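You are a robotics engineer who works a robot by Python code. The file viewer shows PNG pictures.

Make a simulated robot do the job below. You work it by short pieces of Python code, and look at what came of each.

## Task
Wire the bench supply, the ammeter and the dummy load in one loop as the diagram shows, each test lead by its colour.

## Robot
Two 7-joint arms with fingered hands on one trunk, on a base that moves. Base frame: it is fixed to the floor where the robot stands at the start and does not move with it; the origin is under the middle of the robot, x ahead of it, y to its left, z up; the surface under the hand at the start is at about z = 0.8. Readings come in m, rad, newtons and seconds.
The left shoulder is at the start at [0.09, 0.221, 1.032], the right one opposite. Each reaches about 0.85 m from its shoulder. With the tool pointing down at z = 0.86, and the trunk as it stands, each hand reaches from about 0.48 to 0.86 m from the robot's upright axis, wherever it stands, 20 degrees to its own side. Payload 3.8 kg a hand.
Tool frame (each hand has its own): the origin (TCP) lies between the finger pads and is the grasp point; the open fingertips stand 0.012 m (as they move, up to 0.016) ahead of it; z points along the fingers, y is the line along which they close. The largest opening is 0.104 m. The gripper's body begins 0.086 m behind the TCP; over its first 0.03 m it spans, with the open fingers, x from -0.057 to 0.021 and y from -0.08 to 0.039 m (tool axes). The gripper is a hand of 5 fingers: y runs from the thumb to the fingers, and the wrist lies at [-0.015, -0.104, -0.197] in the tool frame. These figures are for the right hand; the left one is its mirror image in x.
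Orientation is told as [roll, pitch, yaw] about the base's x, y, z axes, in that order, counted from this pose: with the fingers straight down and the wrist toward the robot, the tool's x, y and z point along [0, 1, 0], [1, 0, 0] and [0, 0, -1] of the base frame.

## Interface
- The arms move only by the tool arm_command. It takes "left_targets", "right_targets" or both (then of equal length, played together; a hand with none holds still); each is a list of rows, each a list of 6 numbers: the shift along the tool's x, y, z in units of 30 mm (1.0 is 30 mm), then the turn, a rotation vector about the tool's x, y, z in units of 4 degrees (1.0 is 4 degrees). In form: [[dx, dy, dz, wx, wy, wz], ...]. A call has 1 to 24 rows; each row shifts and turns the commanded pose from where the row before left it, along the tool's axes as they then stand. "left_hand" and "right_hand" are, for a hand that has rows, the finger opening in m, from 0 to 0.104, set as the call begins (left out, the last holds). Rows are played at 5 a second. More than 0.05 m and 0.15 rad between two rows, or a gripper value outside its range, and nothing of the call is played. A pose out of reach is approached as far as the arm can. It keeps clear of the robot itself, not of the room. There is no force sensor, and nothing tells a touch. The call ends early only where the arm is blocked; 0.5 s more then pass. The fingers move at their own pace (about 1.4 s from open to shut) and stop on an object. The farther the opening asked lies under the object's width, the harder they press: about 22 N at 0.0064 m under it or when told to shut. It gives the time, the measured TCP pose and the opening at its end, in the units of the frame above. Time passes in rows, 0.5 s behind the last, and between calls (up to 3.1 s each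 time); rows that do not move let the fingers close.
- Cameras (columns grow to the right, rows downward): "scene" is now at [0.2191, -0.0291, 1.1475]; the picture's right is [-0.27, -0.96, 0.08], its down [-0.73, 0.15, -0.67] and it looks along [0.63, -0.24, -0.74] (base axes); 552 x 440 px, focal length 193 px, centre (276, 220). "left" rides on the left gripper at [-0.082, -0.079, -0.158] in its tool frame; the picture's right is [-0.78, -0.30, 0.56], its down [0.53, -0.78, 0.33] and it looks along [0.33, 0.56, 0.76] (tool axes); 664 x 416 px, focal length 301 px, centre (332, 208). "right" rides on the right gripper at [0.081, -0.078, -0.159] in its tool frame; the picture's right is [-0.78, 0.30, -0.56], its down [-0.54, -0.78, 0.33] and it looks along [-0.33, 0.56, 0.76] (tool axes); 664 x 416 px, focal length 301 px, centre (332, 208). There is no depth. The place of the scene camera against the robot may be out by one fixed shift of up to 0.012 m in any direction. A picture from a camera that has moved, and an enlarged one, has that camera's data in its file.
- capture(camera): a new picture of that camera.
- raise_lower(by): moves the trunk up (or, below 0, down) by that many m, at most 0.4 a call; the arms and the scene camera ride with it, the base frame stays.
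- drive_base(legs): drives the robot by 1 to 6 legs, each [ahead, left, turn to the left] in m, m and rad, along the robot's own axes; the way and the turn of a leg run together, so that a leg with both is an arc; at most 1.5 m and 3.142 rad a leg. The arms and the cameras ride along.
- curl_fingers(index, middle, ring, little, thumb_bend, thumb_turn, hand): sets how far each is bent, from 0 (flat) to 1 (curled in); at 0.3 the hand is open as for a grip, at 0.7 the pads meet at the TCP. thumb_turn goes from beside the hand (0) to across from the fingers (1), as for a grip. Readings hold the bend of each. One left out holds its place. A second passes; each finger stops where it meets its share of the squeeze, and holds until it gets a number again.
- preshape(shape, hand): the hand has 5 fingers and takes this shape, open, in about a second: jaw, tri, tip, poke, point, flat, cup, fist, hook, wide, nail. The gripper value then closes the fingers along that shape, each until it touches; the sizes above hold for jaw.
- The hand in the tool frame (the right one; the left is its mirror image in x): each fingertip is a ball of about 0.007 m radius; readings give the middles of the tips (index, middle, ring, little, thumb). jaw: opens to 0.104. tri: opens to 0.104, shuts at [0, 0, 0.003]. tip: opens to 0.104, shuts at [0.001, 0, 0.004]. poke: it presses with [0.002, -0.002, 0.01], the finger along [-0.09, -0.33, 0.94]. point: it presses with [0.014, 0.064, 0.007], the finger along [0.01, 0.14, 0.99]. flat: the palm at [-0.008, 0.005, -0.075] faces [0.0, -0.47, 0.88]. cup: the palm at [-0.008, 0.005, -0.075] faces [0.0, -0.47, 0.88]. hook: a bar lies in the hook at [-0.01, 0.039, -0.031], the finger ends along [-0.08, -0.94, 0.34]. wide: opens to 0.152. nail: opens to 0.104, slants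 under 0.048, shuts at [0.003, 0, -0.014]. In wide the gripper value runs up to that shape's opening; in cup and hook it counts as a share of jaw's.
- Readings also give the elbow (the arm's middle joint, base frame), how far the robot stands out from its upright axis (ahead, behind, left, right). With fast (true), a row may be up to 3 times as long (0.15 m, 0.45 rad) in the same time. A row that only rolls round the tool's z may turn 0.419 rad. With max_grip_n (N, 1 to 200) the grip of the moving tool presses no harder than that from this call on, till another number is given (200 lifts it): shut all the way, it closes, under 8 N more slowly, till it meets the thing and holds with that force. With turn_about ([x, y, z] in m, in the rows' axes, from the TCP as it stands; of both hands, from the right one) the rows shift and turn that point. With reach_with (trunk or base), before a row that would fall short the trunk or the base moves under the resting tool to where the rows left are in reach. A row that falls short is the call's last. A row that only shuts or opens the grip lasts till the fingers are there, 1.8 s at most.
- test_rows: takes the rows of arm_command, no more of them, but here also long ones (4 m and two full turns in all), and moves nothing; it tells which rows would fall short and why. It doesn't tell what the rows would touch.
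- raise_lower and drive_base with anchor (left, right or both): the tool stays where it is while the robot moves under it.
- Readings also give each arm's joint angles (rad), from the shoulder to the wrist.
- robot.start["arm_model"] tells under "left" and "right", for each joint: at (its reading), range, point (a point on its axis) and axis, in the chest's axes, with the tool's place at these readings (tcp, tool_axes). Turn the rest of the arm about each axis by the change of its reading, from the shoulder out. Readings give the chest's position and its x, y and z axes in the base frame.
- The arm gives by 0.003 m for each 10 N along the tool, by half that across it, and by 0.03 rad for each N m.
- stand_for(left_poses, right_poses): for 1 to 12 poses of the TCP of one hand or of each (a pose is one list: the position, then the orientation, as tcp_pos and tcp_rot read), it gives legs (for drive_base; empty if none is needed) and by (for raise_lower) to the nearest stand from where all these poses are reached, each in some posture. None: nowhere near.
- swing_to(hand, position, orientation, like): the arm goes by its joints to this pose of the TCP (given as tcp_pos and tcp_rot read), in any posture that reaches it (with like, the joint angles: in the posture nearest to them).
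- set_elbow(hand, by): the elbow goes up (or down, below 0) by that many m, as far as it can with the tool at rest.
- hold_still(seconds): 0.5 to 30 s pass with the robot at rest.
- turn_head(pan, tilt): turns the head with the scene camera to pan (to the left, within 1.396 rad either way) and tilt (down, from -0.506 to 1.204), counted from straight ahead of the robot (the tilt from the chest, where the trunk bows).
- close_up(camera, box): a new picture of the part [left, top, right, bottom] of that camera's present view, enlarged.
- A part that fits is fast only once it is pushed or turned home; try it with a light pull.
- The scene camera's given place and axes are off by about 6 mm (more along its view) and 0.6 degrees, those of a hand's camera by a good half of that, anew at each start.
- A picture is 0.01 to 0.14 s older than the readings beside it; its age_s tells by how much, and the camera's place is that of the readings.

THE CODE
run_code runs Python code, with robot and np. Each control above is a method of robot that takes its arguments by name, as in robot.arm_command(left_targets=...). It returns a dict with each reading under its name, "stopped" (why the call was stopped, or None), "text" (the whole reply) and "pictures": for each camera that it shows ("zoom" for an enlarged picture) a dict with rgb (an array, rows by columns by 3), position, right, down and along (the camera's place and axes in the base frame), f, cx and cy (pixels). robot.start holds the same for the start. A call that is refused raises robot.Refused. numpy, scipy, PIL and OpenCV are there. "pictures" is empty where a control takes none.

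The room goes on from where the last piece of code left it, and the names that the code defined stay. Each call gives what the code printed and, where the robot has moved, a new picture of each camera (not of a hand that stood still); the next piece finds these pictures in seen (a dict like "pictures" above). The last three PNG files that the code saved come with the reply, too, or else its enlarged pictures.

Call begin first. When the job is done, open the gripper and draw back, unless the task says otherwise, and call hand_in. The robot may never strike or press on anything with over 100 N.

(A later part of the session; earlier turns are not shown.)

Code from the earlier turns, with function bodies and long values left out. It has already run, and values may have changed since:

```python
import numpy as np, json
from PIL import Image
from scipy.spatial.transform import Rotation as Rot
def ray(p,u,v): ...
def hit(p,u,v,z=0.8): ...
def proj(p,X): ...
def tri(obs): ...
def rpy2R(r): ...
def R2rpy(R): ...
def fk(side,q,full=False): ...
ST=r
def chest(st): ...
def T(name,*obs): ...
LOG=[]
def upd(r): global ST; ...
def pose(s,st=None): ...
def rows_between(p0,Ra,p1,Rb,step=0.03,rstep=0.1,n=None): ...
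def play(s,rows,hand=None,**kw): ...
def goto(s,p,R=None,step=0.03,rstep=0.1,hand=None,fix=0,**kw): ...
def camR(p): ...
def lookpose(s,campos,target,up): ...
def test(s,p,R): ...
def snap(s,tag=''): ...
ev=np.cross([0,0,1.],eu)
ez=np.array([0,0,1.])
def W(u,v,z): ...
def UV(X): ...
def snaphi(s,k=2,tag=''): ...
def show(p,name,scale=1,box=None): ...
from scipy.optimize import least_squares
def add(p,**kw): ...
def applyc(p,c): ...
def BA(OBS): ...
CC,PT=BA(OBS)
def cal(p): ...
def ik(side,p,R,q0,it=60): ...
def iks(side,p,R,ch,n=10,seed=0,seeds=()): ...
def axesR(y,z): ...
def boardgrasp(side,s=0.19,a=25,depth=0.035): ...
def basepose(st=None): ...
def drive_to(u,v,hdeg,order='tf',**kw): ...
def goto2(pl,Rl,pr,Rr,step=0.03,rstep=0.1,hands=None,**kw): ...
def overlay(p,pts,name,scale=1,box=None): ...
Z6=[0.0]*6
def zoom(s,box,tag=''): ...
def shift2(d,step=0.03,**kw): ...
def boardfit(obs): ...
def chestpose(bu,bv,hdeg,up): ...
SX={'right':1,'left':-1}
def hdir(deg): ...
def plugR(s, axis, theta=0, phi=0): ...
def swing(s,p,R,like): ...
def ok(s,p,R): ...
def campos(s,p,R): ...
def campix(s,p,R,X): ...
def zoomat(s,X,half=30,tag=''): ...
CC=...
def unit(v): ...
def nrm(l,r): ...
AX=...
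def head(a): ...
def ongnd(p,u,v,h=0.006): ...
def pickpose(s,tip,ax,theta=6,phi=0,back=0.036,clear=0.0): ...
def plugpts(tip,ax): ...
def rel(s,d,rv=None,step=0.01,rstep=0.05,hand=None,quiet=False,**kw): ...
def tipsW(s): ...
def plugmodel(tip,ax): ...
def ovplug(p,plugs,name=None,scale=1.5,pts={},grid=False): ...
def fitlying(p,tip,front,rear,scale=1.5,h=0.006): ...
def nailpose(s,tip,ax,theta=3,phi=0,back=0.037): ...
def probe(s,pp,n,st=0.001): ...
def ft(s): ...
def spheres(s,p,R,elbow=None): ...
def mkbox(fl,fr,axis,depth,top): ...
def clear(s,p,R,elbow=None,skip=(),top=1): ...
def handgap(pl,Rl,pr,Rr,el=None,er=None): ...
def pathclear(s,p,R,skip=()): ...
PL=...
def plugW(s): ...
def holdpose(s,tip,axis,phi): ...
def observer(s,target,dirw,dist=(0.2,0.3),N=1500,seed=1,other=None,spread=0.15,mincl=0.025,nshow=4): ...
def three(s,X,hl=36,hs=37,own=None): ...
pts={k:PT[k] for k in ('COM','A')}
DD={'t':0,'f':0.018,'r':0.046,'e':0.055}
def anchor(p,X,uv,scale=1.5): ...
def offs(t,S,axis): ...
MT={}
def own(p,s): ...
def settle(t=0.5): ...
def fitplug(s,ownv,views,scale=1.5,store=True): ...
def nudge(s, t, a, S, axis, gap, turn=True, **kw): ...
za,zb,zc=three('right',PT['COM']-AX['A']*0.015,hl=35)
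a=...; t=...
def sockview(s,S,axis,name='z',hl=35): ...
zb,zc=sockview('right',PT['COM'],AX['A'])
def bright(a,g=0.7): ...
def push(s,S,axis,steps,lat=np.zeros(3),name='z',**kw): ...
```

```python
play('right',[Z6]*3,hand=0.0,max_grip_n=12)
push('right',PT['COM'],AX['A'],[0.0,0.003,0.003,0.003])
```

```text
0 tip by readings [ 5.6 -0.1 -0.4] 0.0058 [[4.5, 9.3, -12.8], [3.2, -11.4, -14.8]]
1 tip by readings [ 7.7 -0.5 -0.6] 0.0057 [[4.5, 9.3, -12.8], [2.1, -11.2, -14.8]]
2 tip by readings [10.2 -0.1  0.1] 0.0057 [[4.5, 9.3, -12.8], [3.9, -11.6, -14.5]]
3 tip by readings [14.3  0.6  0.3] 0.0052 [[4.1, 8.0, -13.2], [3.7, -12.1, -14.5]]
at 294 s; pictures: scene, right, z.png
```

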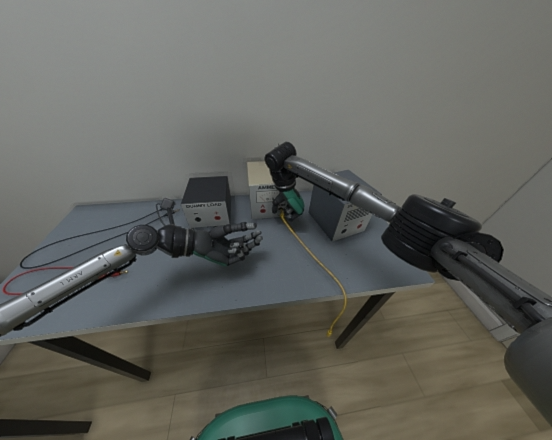

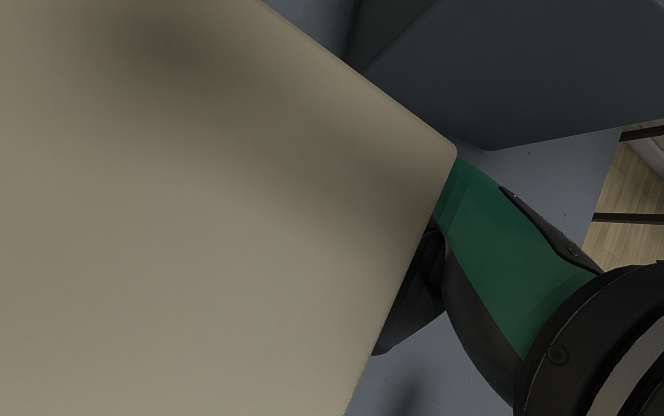

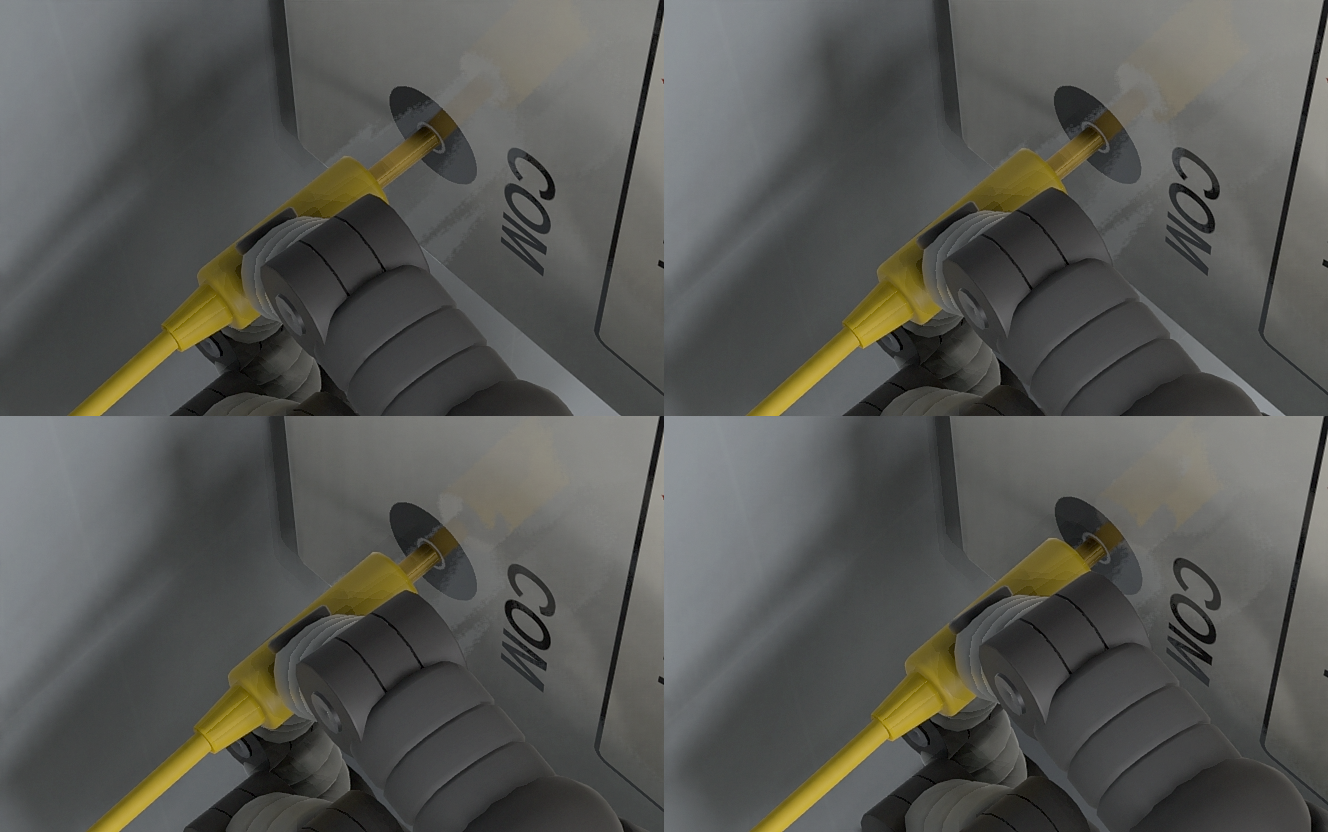

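```python
a=snaphi('left',2)
a['rgb']=bright(a['rgb'])
overlay(a,{k:PT[k] for k in PT if k[0] in 'agAC' or k in('sBBL','sTFL','sTBL')},'l',1.3,(400,0,1328,620))
zc=zoomat('scene',PT['COM'],50);overlay(zc,{k:PT[k] for k in PT if k[0] in 'agACL'},'s',1.5)
```

```text
at 296 s; pictures: l.png, s.png
```

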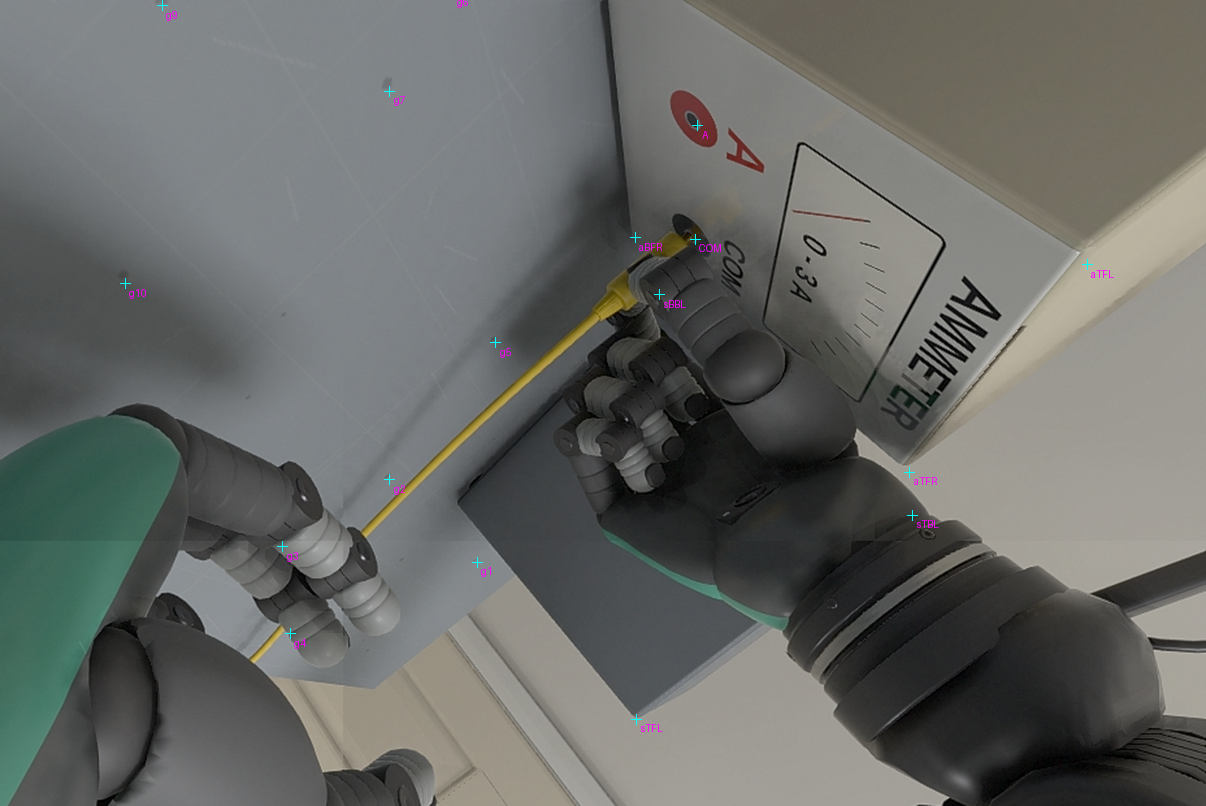

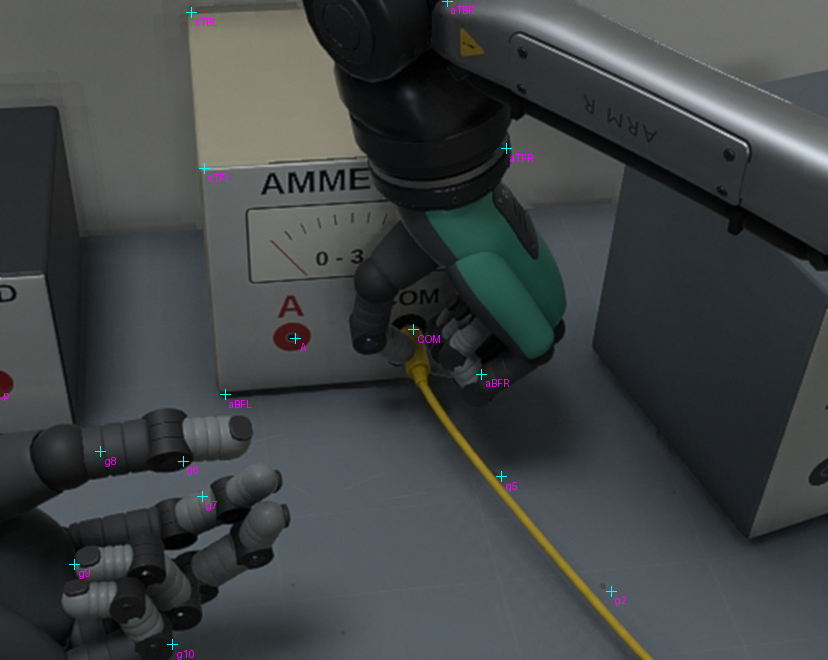

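```python
push('right',PT['COM'],AX['A'],[0.002,0.002,0.0015,0.0015])
```

```text
0 tip by readings [13.9 -0.8  0.8] 0.0052 [[4.1, 8.0, -13.2], [1.9, -11.6, -14.4]]
1 tip by readings [15.6 -1.  -0.5] 0.0057 [[4.0, 9.4, -14.2], [1.9, -11.6, -14.4]]
2 tip by readings [16.4  0.4 -0.1] 0.0057 [[4.0, 9.4, -14.2], [3.5, -12.5, -14.6]]
3 tip by readings [20.5 -0.  -0.5] 0.0057 [[4.0, 9.4, -14.2], [3.5, -12.5, -14.6]]
at 300 s; pictures: scene, right, z.png
```

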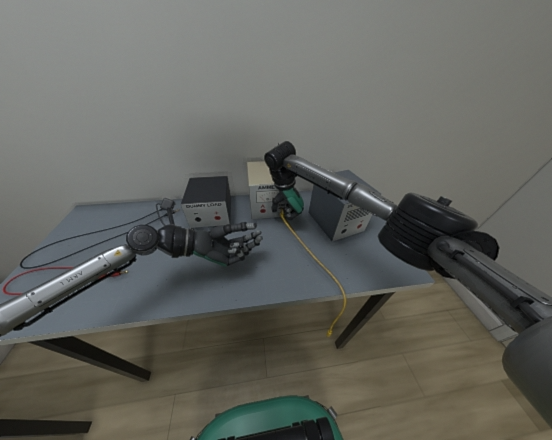

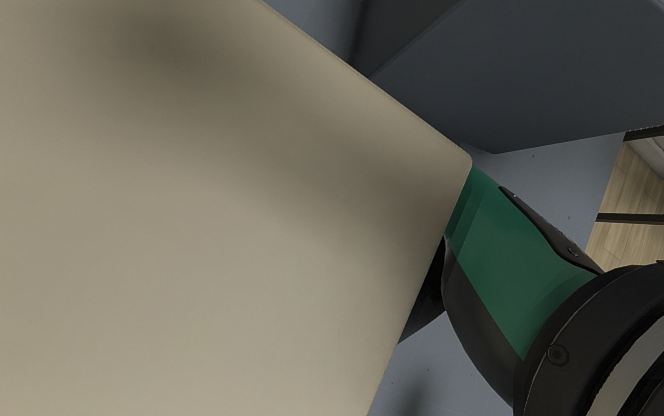

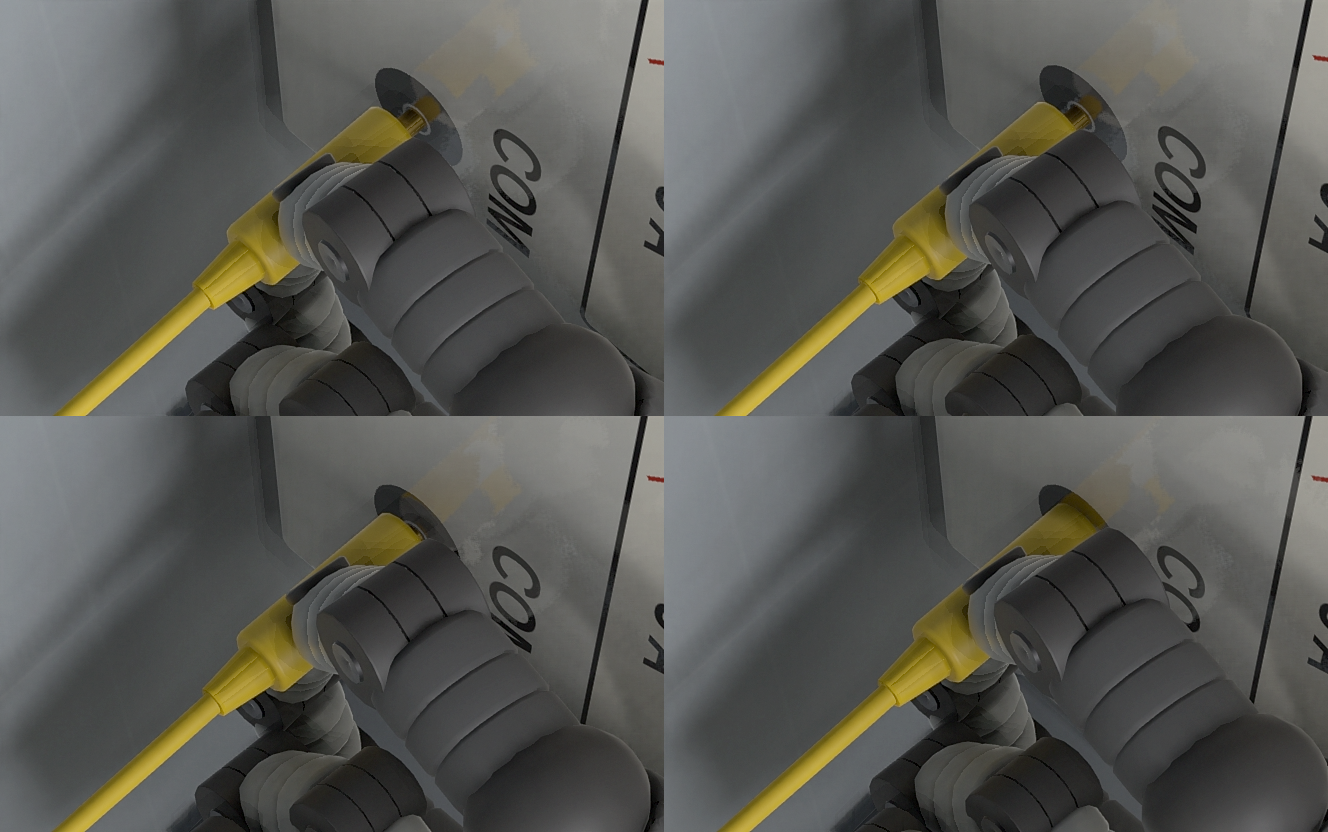

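```python
push('right',PT['COM'],AX['A'],[0.0015,-0.0025,-0.0015,0.002])
```

```text
0 tip by readings [20.9  0.2 -0.6] 0.0055 [[4.0, 9.4, -14.2], [3.5, -12.5, -14.6]]
1 tip by readings [20.3  0.  -0.4] 0.0055 [[5.3, 8.5, -14.3], [3.5, -12.5, -14.6]]
2 tip by readings [19.5  0.3 -0.6] 0.0056 [[5.3, 8.5, -14.3], [4.0, -12.1, -15.0]]
3 tip by readings [19.5 -0.   0.5] 0.006 [[5.3, 8.5, -14.3], [2.8, -11.9, -14.3]]
at 303 s; pictures: scene, z.png
```

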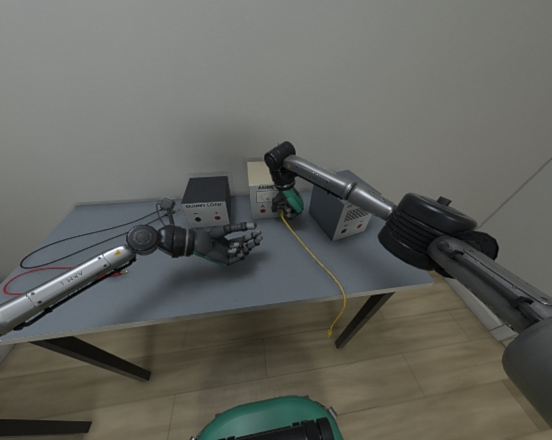

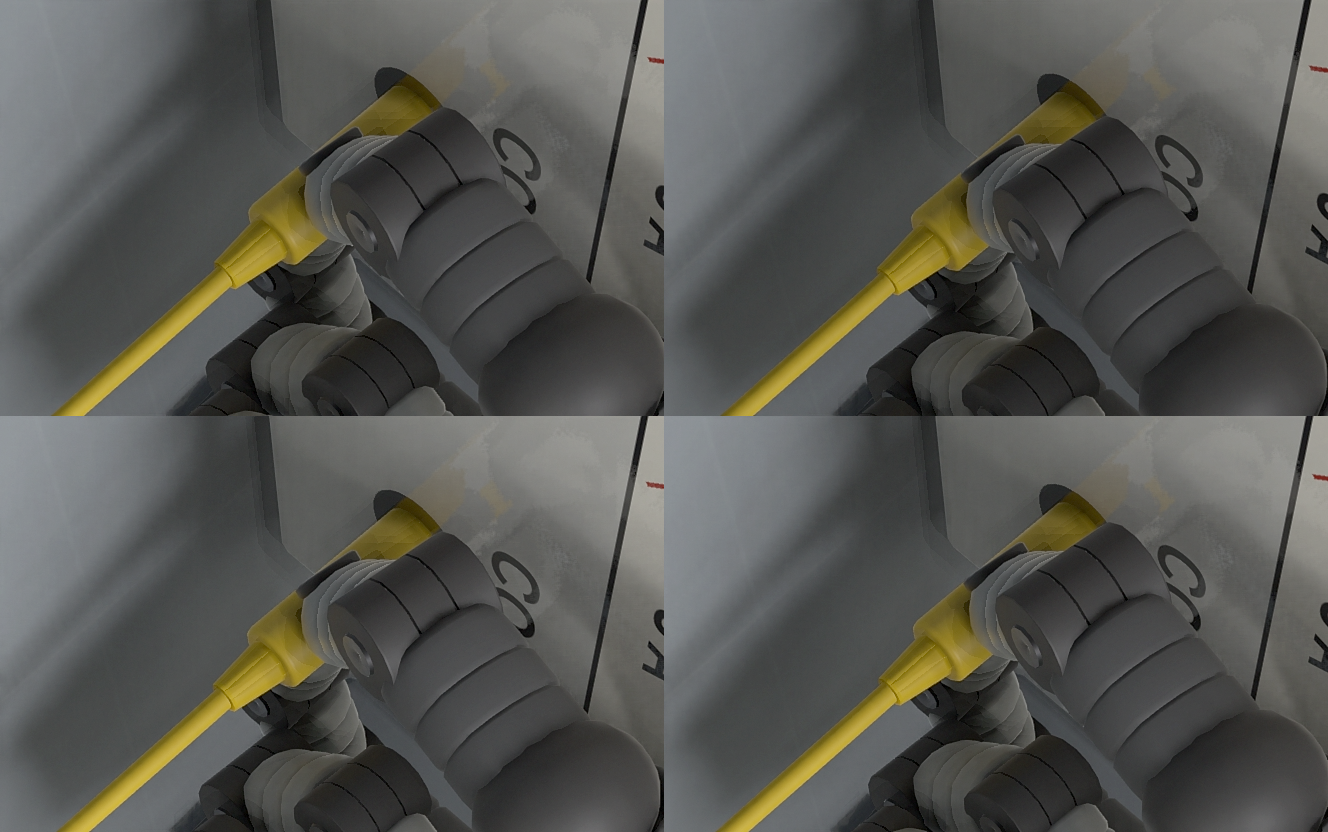

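```python
push('right',PT['COM'],AX['A'],[-0.003,-0.0015,0.0045,0.001])
```

```text
0 tip by readings [19.  -0.   0.7] 0.0056 [[5.3, 8.5, -14.3], [4.6, -11.4, -15.1]]
1 tip by readings [18.3  0.4  0.6] 0.0055 [[5.3, 8.5, -14.3], [4.6, -11.4, -15.1]]
2 tip by readings [18.4  0.1  1.1] 0.0055 [[5.3, 8.5, -14.3], [3.0, -12.8, -15.2]]
3 tip by readings [18.6  0.1  1. ] 0.0055 [[5.3, 8.5, -14.3], [3.0, -12.8, -15.2]]
at 306 s; pictures: scene, z.png
```

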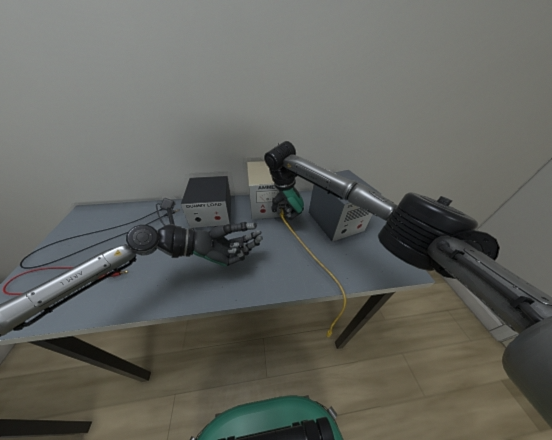

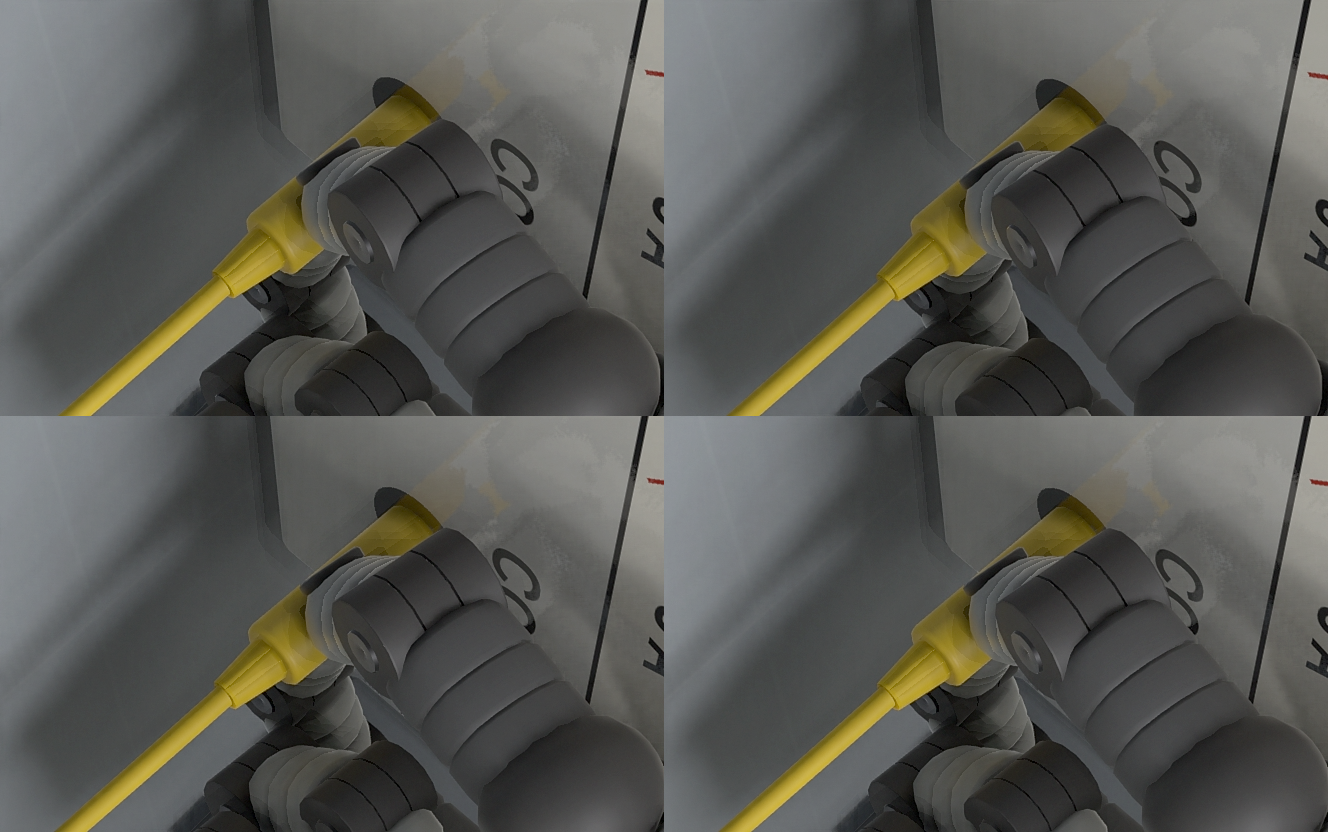

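```python
push('right',PT['COM'],AX['A'],[0.002,-0.002],name='z0')
play('right',[Z6]*5,hand=0.028)
p,R=pose('right')
rel('right',-AX['A']*0.005,step=0.003)
rel('right',-R[:,2]*0.035-AX['A']*0.005,step=0.006)
rel('right',ez*0.04-AX['A']*0.05,step=0.015)
zb=zoomat('left',PT['COM']-AX['A']*0.02,35);ovplug(zb,[],'zb')
zc=zoomat('scene',W(0.42,-0.22,0.78),95);show(zc,'zc',1.5)
```

```text
0 tip by readings [20.3 -0.6 -1.2] 0.0056 [[5.3, 8.5, -14.3], [3.0, -12.8, -15.2]]
1 tip by readings [20.2 -0.6 -1.2] 0.0056 [[4.1, 8.9, -15.0], [3.0, -12.8, -15.2]]
right moved mm (uvz) [-5.2 -1.   0.4] now [ 0.6141 -0.1591  0.827 ] w 0.0274
right moved mm (uvz) [ -8.1 -13.4  29.9] now [ 0.6061 -0.1725  0.8569] w 0.0275
right moved mm (uvz) [-49.7   0.5  42.9] now [ 0.5564 -0.1721  0.8998] w 0.0275
at 313 s; pictures: scene, right, z0.png, zb.png, zc.png
```

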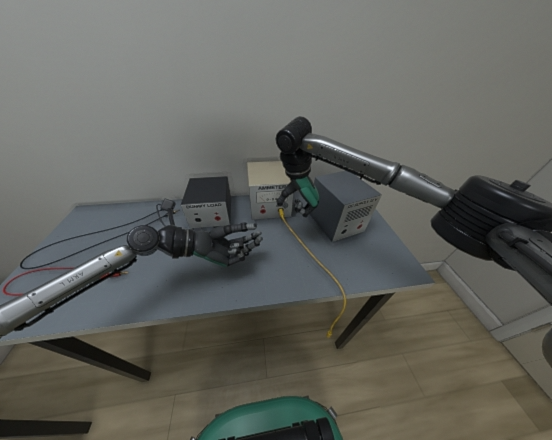

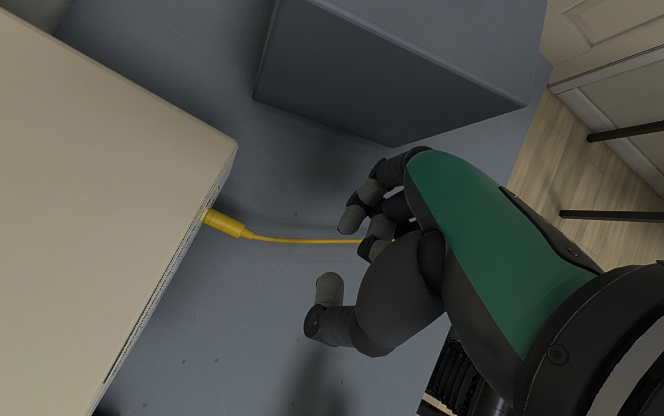

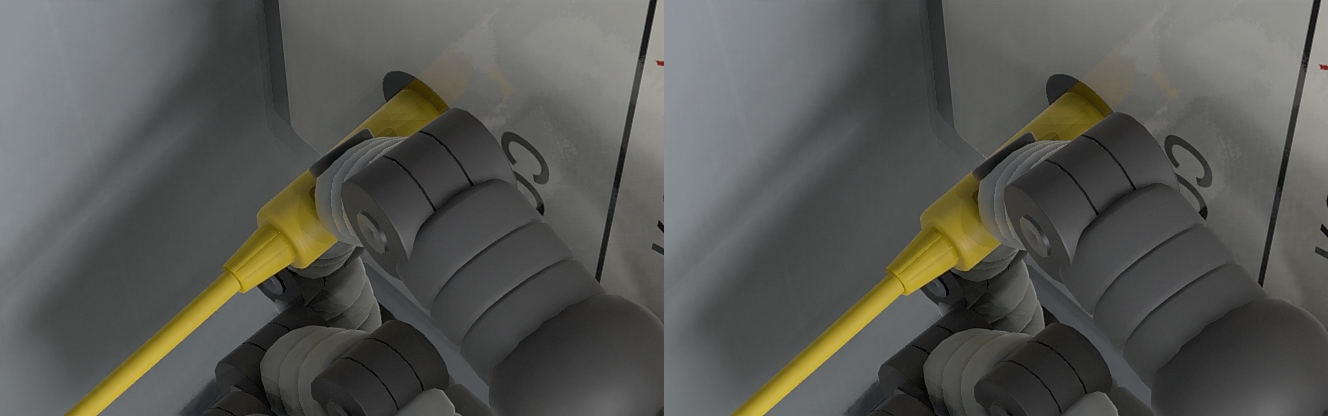

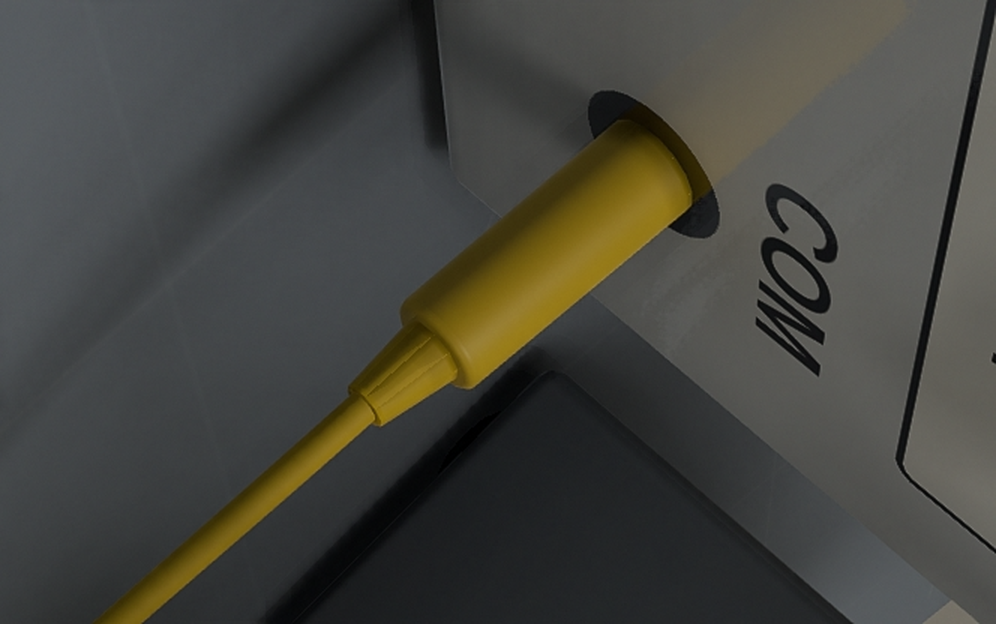

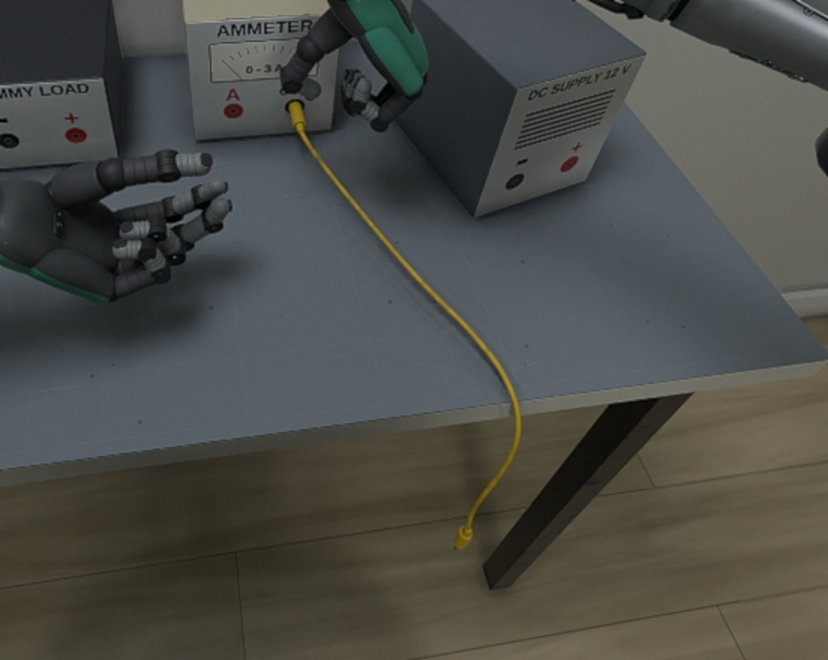

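```python
pl,Rl=W(0.42,0.22,1.03),plugR('left',hdir(-50),15,15)
print(pathclear('left',pl,Rl));goto('left',pl,Rl,step=0.02)
pr,Rr=W(0.45,-0.22,1.0),plugR('right',hdir(50),10,15)
print(pathclear('right',pr,Rr));goto('right',pr,Rr,step=0.02)
drive_to(-0.2,-0.08,-1.7)
print(UV(pose('right')[0]))
goto('right',W(0.25,-0.34,0.90),plugR('right',hdir(75),10,0))
settle(2)
y1_=snaphi('right',2);show(y1_,'r')
y2_=zoomat('scene',W(0.36,-0.26,0.74),70);show(y2_,'s',1.5)
```

```text
((0.0713, 'table', 'litMCP'), (0.13, 'idx', 'thbIP'))
left at [0.4621 0.0911 1.0287] rpy [-15.3  15.   23.5] err mm [-2.8 -2.2 -1.3] deg 0.3 w 0.0309
((0.041, 'sup', 'idxPIP'), (0.259, 'cam', 'cam'))
right at [ 0.3705 -0.3378  0.9971] rpy [ 10.2  15.2 -56.6] err mm [ 0.3 -0.3 -2.9] deg 0.45 w 0.0275
base [-0.1973 -0.0782 -1.9774]
[ 0.2619 -0.2717  0.9977]
right at [ 0.1467 -0.3963  0.8985] rpy [  9.9   0.1 -31.1] err mm [ 2.2  0.2 -1.5] deg 0.24 w 0.0275
at 325 s; pictures: scene, right, left, r.png, s.png
```

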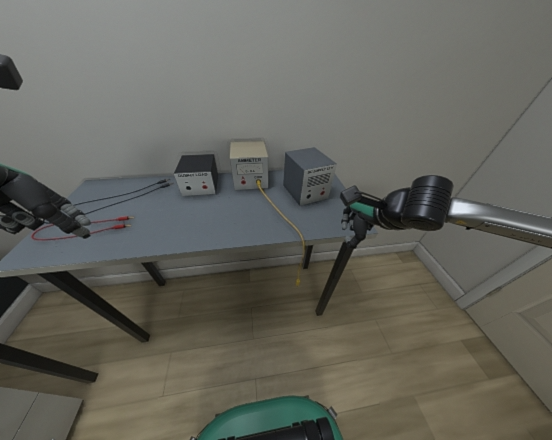

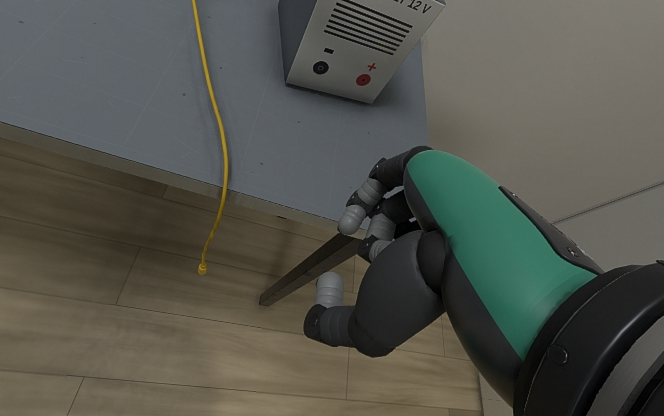

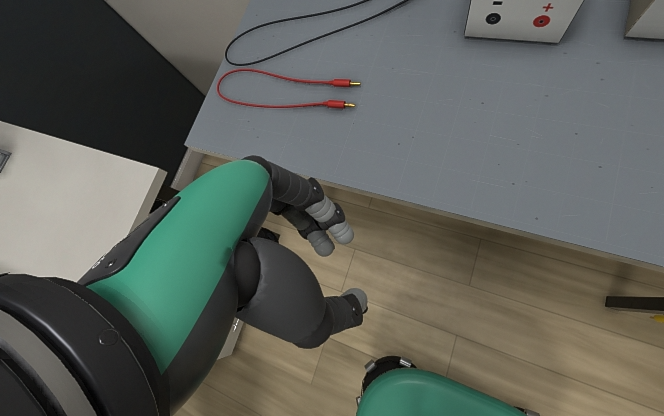

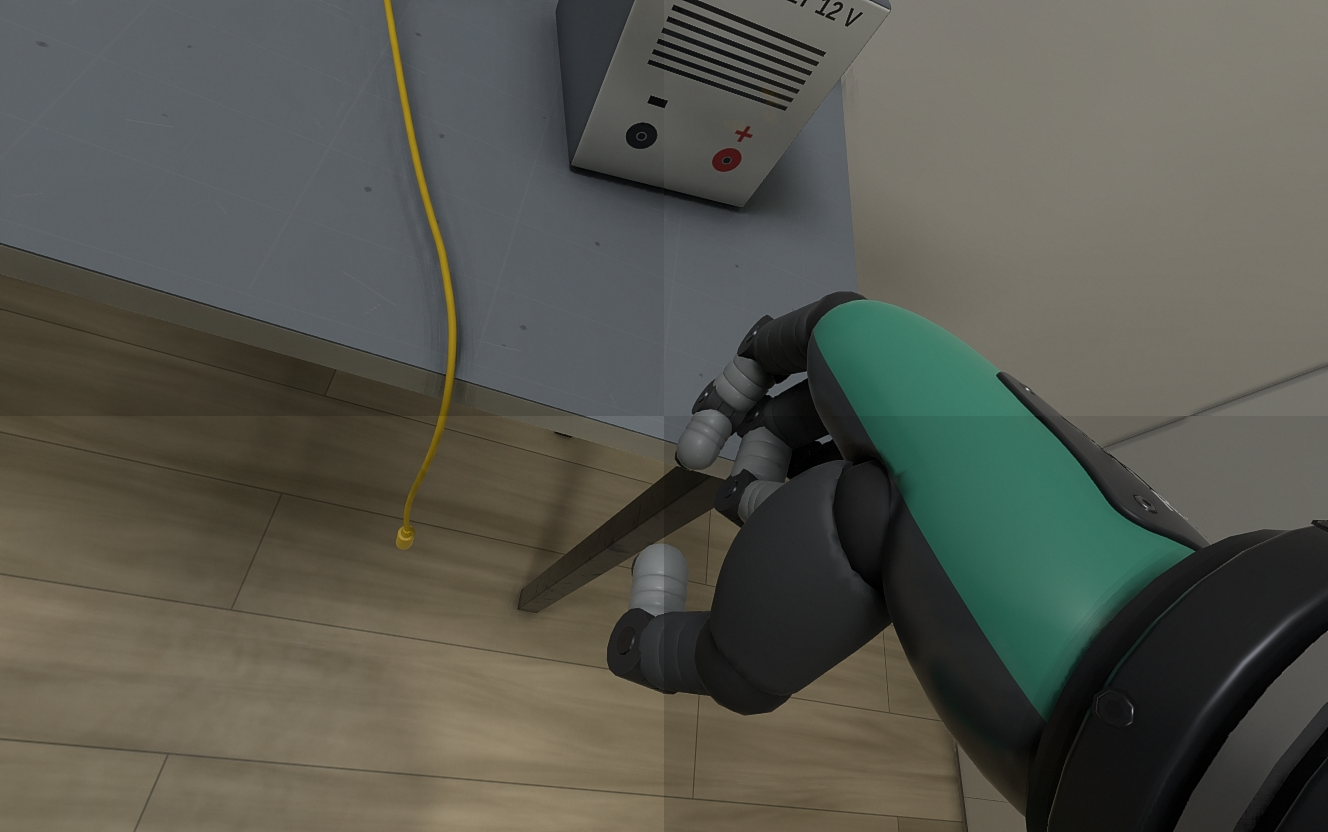

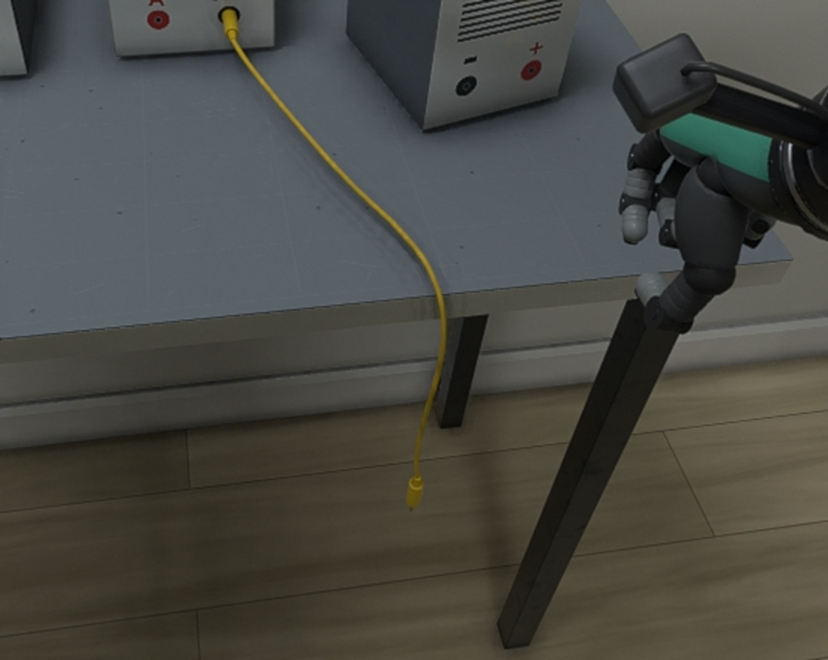

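```python
import cv2
from scipy import ndimage as ndi
hs=snaphi('scene',3,'headcal')
overlay(hs,{k:PT[k] for k in ('A','Lp','Lm','Sm','Sp','aTFL','aTFR','aTBL','aTBR','lTFL','lTFR','sTFL','sTFR','sTBL','tBL','r1','r2','k1')},'h',1.6,(200,380,1100,760))
```

```text
at 325 s; pictures: h.png
```

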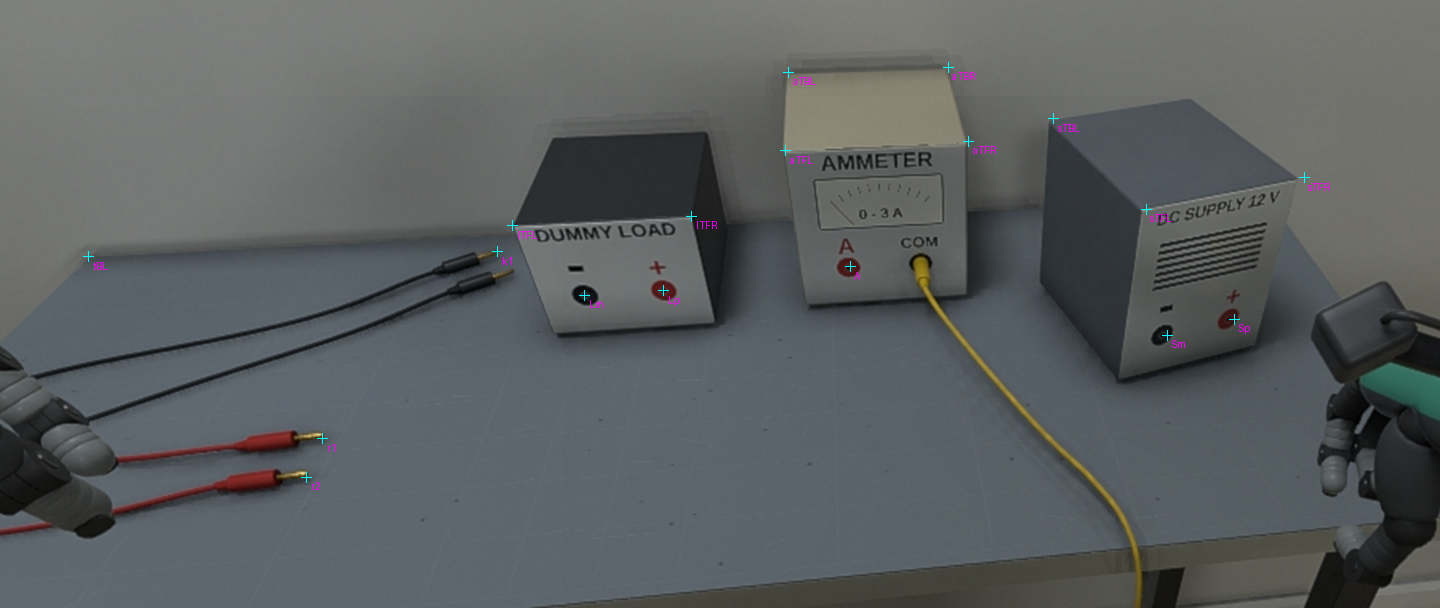

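```python
cl={'A':(848.5,267.5),'Lp':(663.5,290.5),'Lm':(585,296),'Sm':(1162,335.5),'Sp':(1228.5,319.5),'aTFL':(784,151),'aTFR':(966,142),'lTFL':(514,225),'lTFR':(691,216),'sTFL':(1143,210),'sTFR':(1299,178),'sTBL':(1050,120),'r1':(323,436),'r2':(307,474),'k1':(498,252),'tBL':(89,257)}
def resh(c):
    q=applyc(hs,c); return np.concatenate([(proj(q,PT[k])-(np.array(v)/1.6+[200,380]))/0.7 for k,v in cl.items()]+[c[:3]/0.008,c[3:]/0.01])
s_=least_squares(resh,np.zeros(6),x_scale=0.001);CC['scene']=s_.x;print(s_.x,np.round(s_.fun*0.7,1))
def cmask(p,col):
    a=p['rgb'].astype(float);R_,G,B_=a[...,0],a[...,1],a[...,2]
    if col=='y': return (R_>B_*2.3)&(G>B_*1.9)&(R_>70)
    if col=='r': return (R_>G*2.2)&(R_>B_*2.2)&(R_>60)
def curve3d(p1,p2,col,n=25,zr=(0.5,1.0)):
    q1,q2=cal(p1),cal(p2); m1=cmask(p1,col); D=ndi.distance_transform_edt(~cmask(p2,col))-ndi.distance_transform_edt(cmask(p2,col))
    rows=np.where(m1.any(1))[0]; out=[]
    for v in np.linspace(rows[0]+1,rows[-1]-1,n).astype(int):
        us=np.where(m1[v])[0]
        if not len(us): continue
        o,d=ray(q1,np.median(us)+0.5,v+0.5); X=o+np.outer((np.linspace(*zr,600)-o[2])/d[2],d)
        uv=np.array([proj(q2,x) for x in X]); e=ndi.map_coordinates(D,[uv[:,1]-0.5,uv[:,0]-0.5],order=1,cval=999)
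        out.append(np.append(UV(X[e.argmin()]),e.min()))
    return np.array(out)
print(curve3d(y1_,y2_,'y',zr=(0.55,0.86)))
print(UV(tri([(cal(y1_),405,536),(cal(y2_),415.5/1.5,488/1.5)])[0]))
```

```text
[ 0.      0.0053 -0.0048  0.006   0.0032 -0.0006] [ 0.  -0.4 -0.2 -0.2 -0.5 -0.8  0.6 -0.4  0.5 -0.2  0.3  0.3  0.   0.4 -0.6  0.2  0.   0.1 -0.6 -0.5 -0.2  0.6  0.4  0.4  0.2  0.4  0.3  0.1 -0.4
  0.2  0.2 -0.3  0.   0.5 -0.4  0.4  0.2 -0. ]
[[ 0.5382 -0.1824  0.8326 -1.    ]
 [ 0.5271 -0.1877  0.8289 -1.0911]
 [ 0.5117 -0.1937  0.8279 -0.9961]
 [ 0.4982 -0.1994  0.8258 -1.3312]
 [ 0.4843 -0.2051  0.8243 -1.2606]
 [ 0.4716 -0.2108  0.8227 -1.3596]
 [ 0.4589 -0.2162  0.8207 -1.3056]
 [ 0.4451 -0.2223  0.8202 -1.0736]
 [ 0.4338 -0.228   0.8176 -1.2819]
 [ 0.4215 -0.2341  0.817  -1.2904]
 [ 0.4095 -0.2405  0.816  -1.2181]
 [ 0.3968 -0.2467  0.816  -1.3621]
 [ 0.384  -0.2519  0.816  -1.4095]
 [ 0.3743 -0.2564  0.8129 -1.2541]
 [ 0.362  -0.2603  0.8124 -1.3839]
 [ 0.3502 -0.2634  0.8114 -1.3012]
 [ 0.3407 -0.2655  0.8062 -1.3891]
 [ 0.3322 -0.2671  0.8    -2.1227]
 [ 0.325  -0.2682  0.7891 -1.9489]
 [ 0.3189 -0.2684  0.7741 -1.9616]
 [ 0.3129 -0.2672  0.756  -1.312 ]
 [ 0.3158 -0.2652  0.711  -1.4218]
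 [ 0.3139 -0.2629  0.6695 -1.9871]
 [ 0.3128 -0.2647  0.6188 -1.9871]
 [ 0.3051 -0.2669  0.5831 -1.5609]]
[ 0.3099 -0.2656  0.5989]
at 325 s; pictures: none, as the robot has not moved
```

```python
def hangR(s,hd):
    x=-ez*SX[s]; z=hdir(hd); return np.array([x,np.cross(z,x),z]).T
def slerpR(Ra,Rb,t): return Ra@Rot.from_rotvec(Rot.from_matrix(Ra.T@Rb).as_rotvec()*t).as_matrix()
def track(s,way,ch,q0,n=6):
    c,C=ch; q=np.array(q0); out=[]
    for (pa,Ra),(pb,Rb) in zip(way[:-1],way[1:]):
        worst=9;we=0
        for t in np.linspace(0,1,n):
            q,err,mg,P=ik(s,C.T@(pa+(pb-pa)*t-c),C.T@slerpR(Ra,Rb,t),q,25); worst=min(worst,mg);we=max(we,err)
        out.append((np.round(q,1).tolist(),round(float(worst),2),round(float(we),3),np.round(UV(c+C@P[3]),2).tolist()))
    return out
g=W(0.322,-0.266,0.60)
for bu,bv,up,hd in ((-0.3,-0.08,0.3,0),(-0.3,-0.2,0.3,0),(-0.3,-0.2,0.3,-25),(-0.25,-0.3,0.3,-30),(-0.3,-0.08,0.3,25)):
    ch=chestpose(bu,bv,-1.7,up); Rg=hangR('right',hd)
    Rm=plugR('right',unit(hdir(90)-ez*0.7),0,35)
    way=[(W(0.40,-0.12,0.87),plugR('right',hdir(70),0,15)),(W(0.30,-0.22,0.86),Rm),(W(0.29,-0.26,0.80),Rg),(g,Rg)]
    print(bu,bv,up,hd)
    for q0 in (ST['right_joint angles'],[1.4,0.8,-1.5,1.6,0.9,-1.2,1.1]):
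        print('  ',track('right',way,ch,q0))
```

```text
-0.3 -0.08 0.3 0
   [([2.0, 0.0, -2.0, 0.8, -1.7, 1.8, -2.4], 0.24, 0.0, [0.06, -0.3, 1.1]), ([1.3, 1.2, -1.4, 2.0, -2.9, 0.1, -3.0], 0.0, 0.213, [-0.12, -0.57, 1.0]), ([1.0, 0.7, -1.3, 0.9, -2.9, -0.6, -3.0], 0.0, 0.3, [-0.06, -0.47, 0.89])]
   [([1.9, 0.1, -1.8, 0.8, 1.3, -1.8, 0.7], 0.19, 0.0, [0.06, -0.3, 1.09]), ([0.9, 1.1, -1.3, 1.9, -1.8, -0.4, 1.2], 0.19, 0.0, [-0.14, -0.56, 0.95]), ([1.0, 0.6, -1.8, 0.9, -2.0, -0.9, 1.7], 0.63, 0.0, [-0.06, -0.45, 0.88])]
-0.3 -0.2 0.3 0
   [([1.8, -0.4, -1.6, 0.3, -2.1, 1.8, -2.6], 0.0, 0.032, [0.03, -0.29, 1.06]), ([2.4, -0.4, -2.6, 2.1, -2.9, 1.4, -1.6], 0.0, 0.236, [0.0, -0.3, 1.2]), ([1.7, -0.2, -2.6, 1.4, -2.9, 1.2, -1.9], 0.0, 0.309, [0.05, -0.35, 1.02])]
   [([1.8, -0.4, -1.6, 0.3, 1.0, -1.8, 0.6], 0.0, 0.032, [0.03, -0.29, 1.06]), ([0.9, 0.8, -1.3, 1.9, -1.2, -0.4, 0.5], 0.0, 0.021, [-0.09, -0.62, 0.9]), ([1.0, 0.4, -1.7, 1.0, -1.9, -0.8, 1.4], 0.63, 0.0, [-0.05, -0.51, 0.85])]
-0.3 -0.2 0.3 -25
   [([1.8, -0.4, -1.6, 0.3, -2.1, 1.8, -2.6], 0.0, 0.032, [0.03, -0.29, 1.06]), ([2.2, -0.2, -2.6, 1.9, -2.9, 1.5, -1.9], 0.0, 0.097, [0.05, -0.36, 1.14]), ([1.5, -0.2, -2.6, 1.1, -2.9, 1.3, -2.0], 0.0, 0.177, [0.03, -0.35, 0.96])]
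   [([1.8, -0.4, -1.6, 0.3, 1.0, -1.8, 0.6], 0.0, 0.032, [0.03, -0.29, 1.06]), ([0.9, 0.6, -1.4, 1.9, -0.9, -1.0, 0.1], 0.0, 0.021, [-0.06, -0.57, 0.87]), ([0.7, 0.2, -1.3, 1.0, -1.5, -0.8, 0.8], 0.62, 0.0, [-0.08, -0.46, 0.82])]
-0.25 -0.3 0.3 -30
   [([1.8, -0.4, -1.8, 0.5, -1.8, 1.9, -2.3], 0.0, 0.078, [0.08, -0.39, 1.07]), ([2.0, -0.4, -2.6, 1.7, -2.9, 1.7, -2.1], 0.0, 0.074, [0.09, -0.41, 1.1]), ([1.4, -0.4, -2.6, 1.0, -2.9, 1.4, -2.1], 0.0, 0.122, [0.05, -0.4, 0.93])]
   [([1.8, -0.4, -1.7, 0.5, 1.3, -1.9, 0.9], 0.0, 0.078, [0.08, -0.39, 1.07]), ([0.8, 0.2, -1.4, 1.7, -1.0, -1.2, -0.0], 0.0, 0.072, [-0.02, -0.57, 0.83]), ([0.7, -0.1, -1.4, 0.8, -1.5, -1.0, 0.7], 0.34, 0.0, [-0.05, -0.48, 0.81])]
-0.3 -0.08 0.3 25
   [([2.0, 0.0, -2.0, 0.8, -1.7, 1.8, -2.4], 0.24, 0.0, [0.06, -0.3, 1.1]), ([1.3, 1.1, -1.5, 1.5, -2.9, -0.7, -3.0], 0.0, 0.233, [-0.1, -0.56, 1.0]), ([1.1, 0.2, -1.7, 0.0, -2.9, -1.4, -3.0], 0.0, 0.365, [-0.01, -0.34, 0.88])]
   [([1.9, 0.1, -1.8, 0.8, 1.3, -1.8, 0.7], 0.19, 0.0, [0.06, -0.3, 1.09]), ([1.6, 1.1, -2.1, 1.6, -2.4, -0.8, 2.1], 0.19, 0.0, [-0.08, -0.55, 1.02]), ([1.1, 0.4, -2.1, 0.4, -2.3, -1.3, 2.2], 0.34, 0.012, [-0.03, -0.39, 0.87])]
at 325 s; pictures: none, as the robot has not moved
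```

```python
goto('right',W(0.25,-0.34,1.02))
drive_to(-0.32,-0.08,-1.7)
upd(robot.raise_lower(by=-0.06))
print(ST['trunk travel left (down, up)'],UV(pose('right')[0]),UV(pose('left')[0]))
Rg=hangR('right',5)
swing('right',W(0.18,-0.28,0.88),Rg,[0.9,1.1,-1.3,1.9,-1.8,-0.4,1.2])
print(test('right',W(0.24,-0.27,0.60),Rg)[:200])
```

```text
right at [ 0.1427 -0.3967  1.0214] rpy [  9.7   0.2 -31.3] err mm [-1.8 -0.2  1.4] deg 0.0 w 0.0275
base [-0.3193 -0.0818 -1.2325]
[-0.152, 0.304] [ 0.1305 -0.3373  0.9624] [0.1117 0.1681 0.9724]
ik [ 0.74  1.55 -1.11  2.3  -1.82 -0.44  1.39] 0.21 [-0.2266 -0.597   1.0435]
right [ 0.1815 -0.2798  0.8794] [0.599, 1.552, -0.972, 2.299, -1.834, -0.44, 1.403] [-0.2295 -0.5973  1.0428]
every row is in reach
right fingertips at the last pose, as now bent (base frame): [[0.144, -0.304, 0.598], [0.105, -0.322, 0.609], [0.096, -0.323, 0.625], [0.09, -0.323, 0.636], [0.133, -0.346, 0.598
at 333 s; pictures: scene, right, left
```

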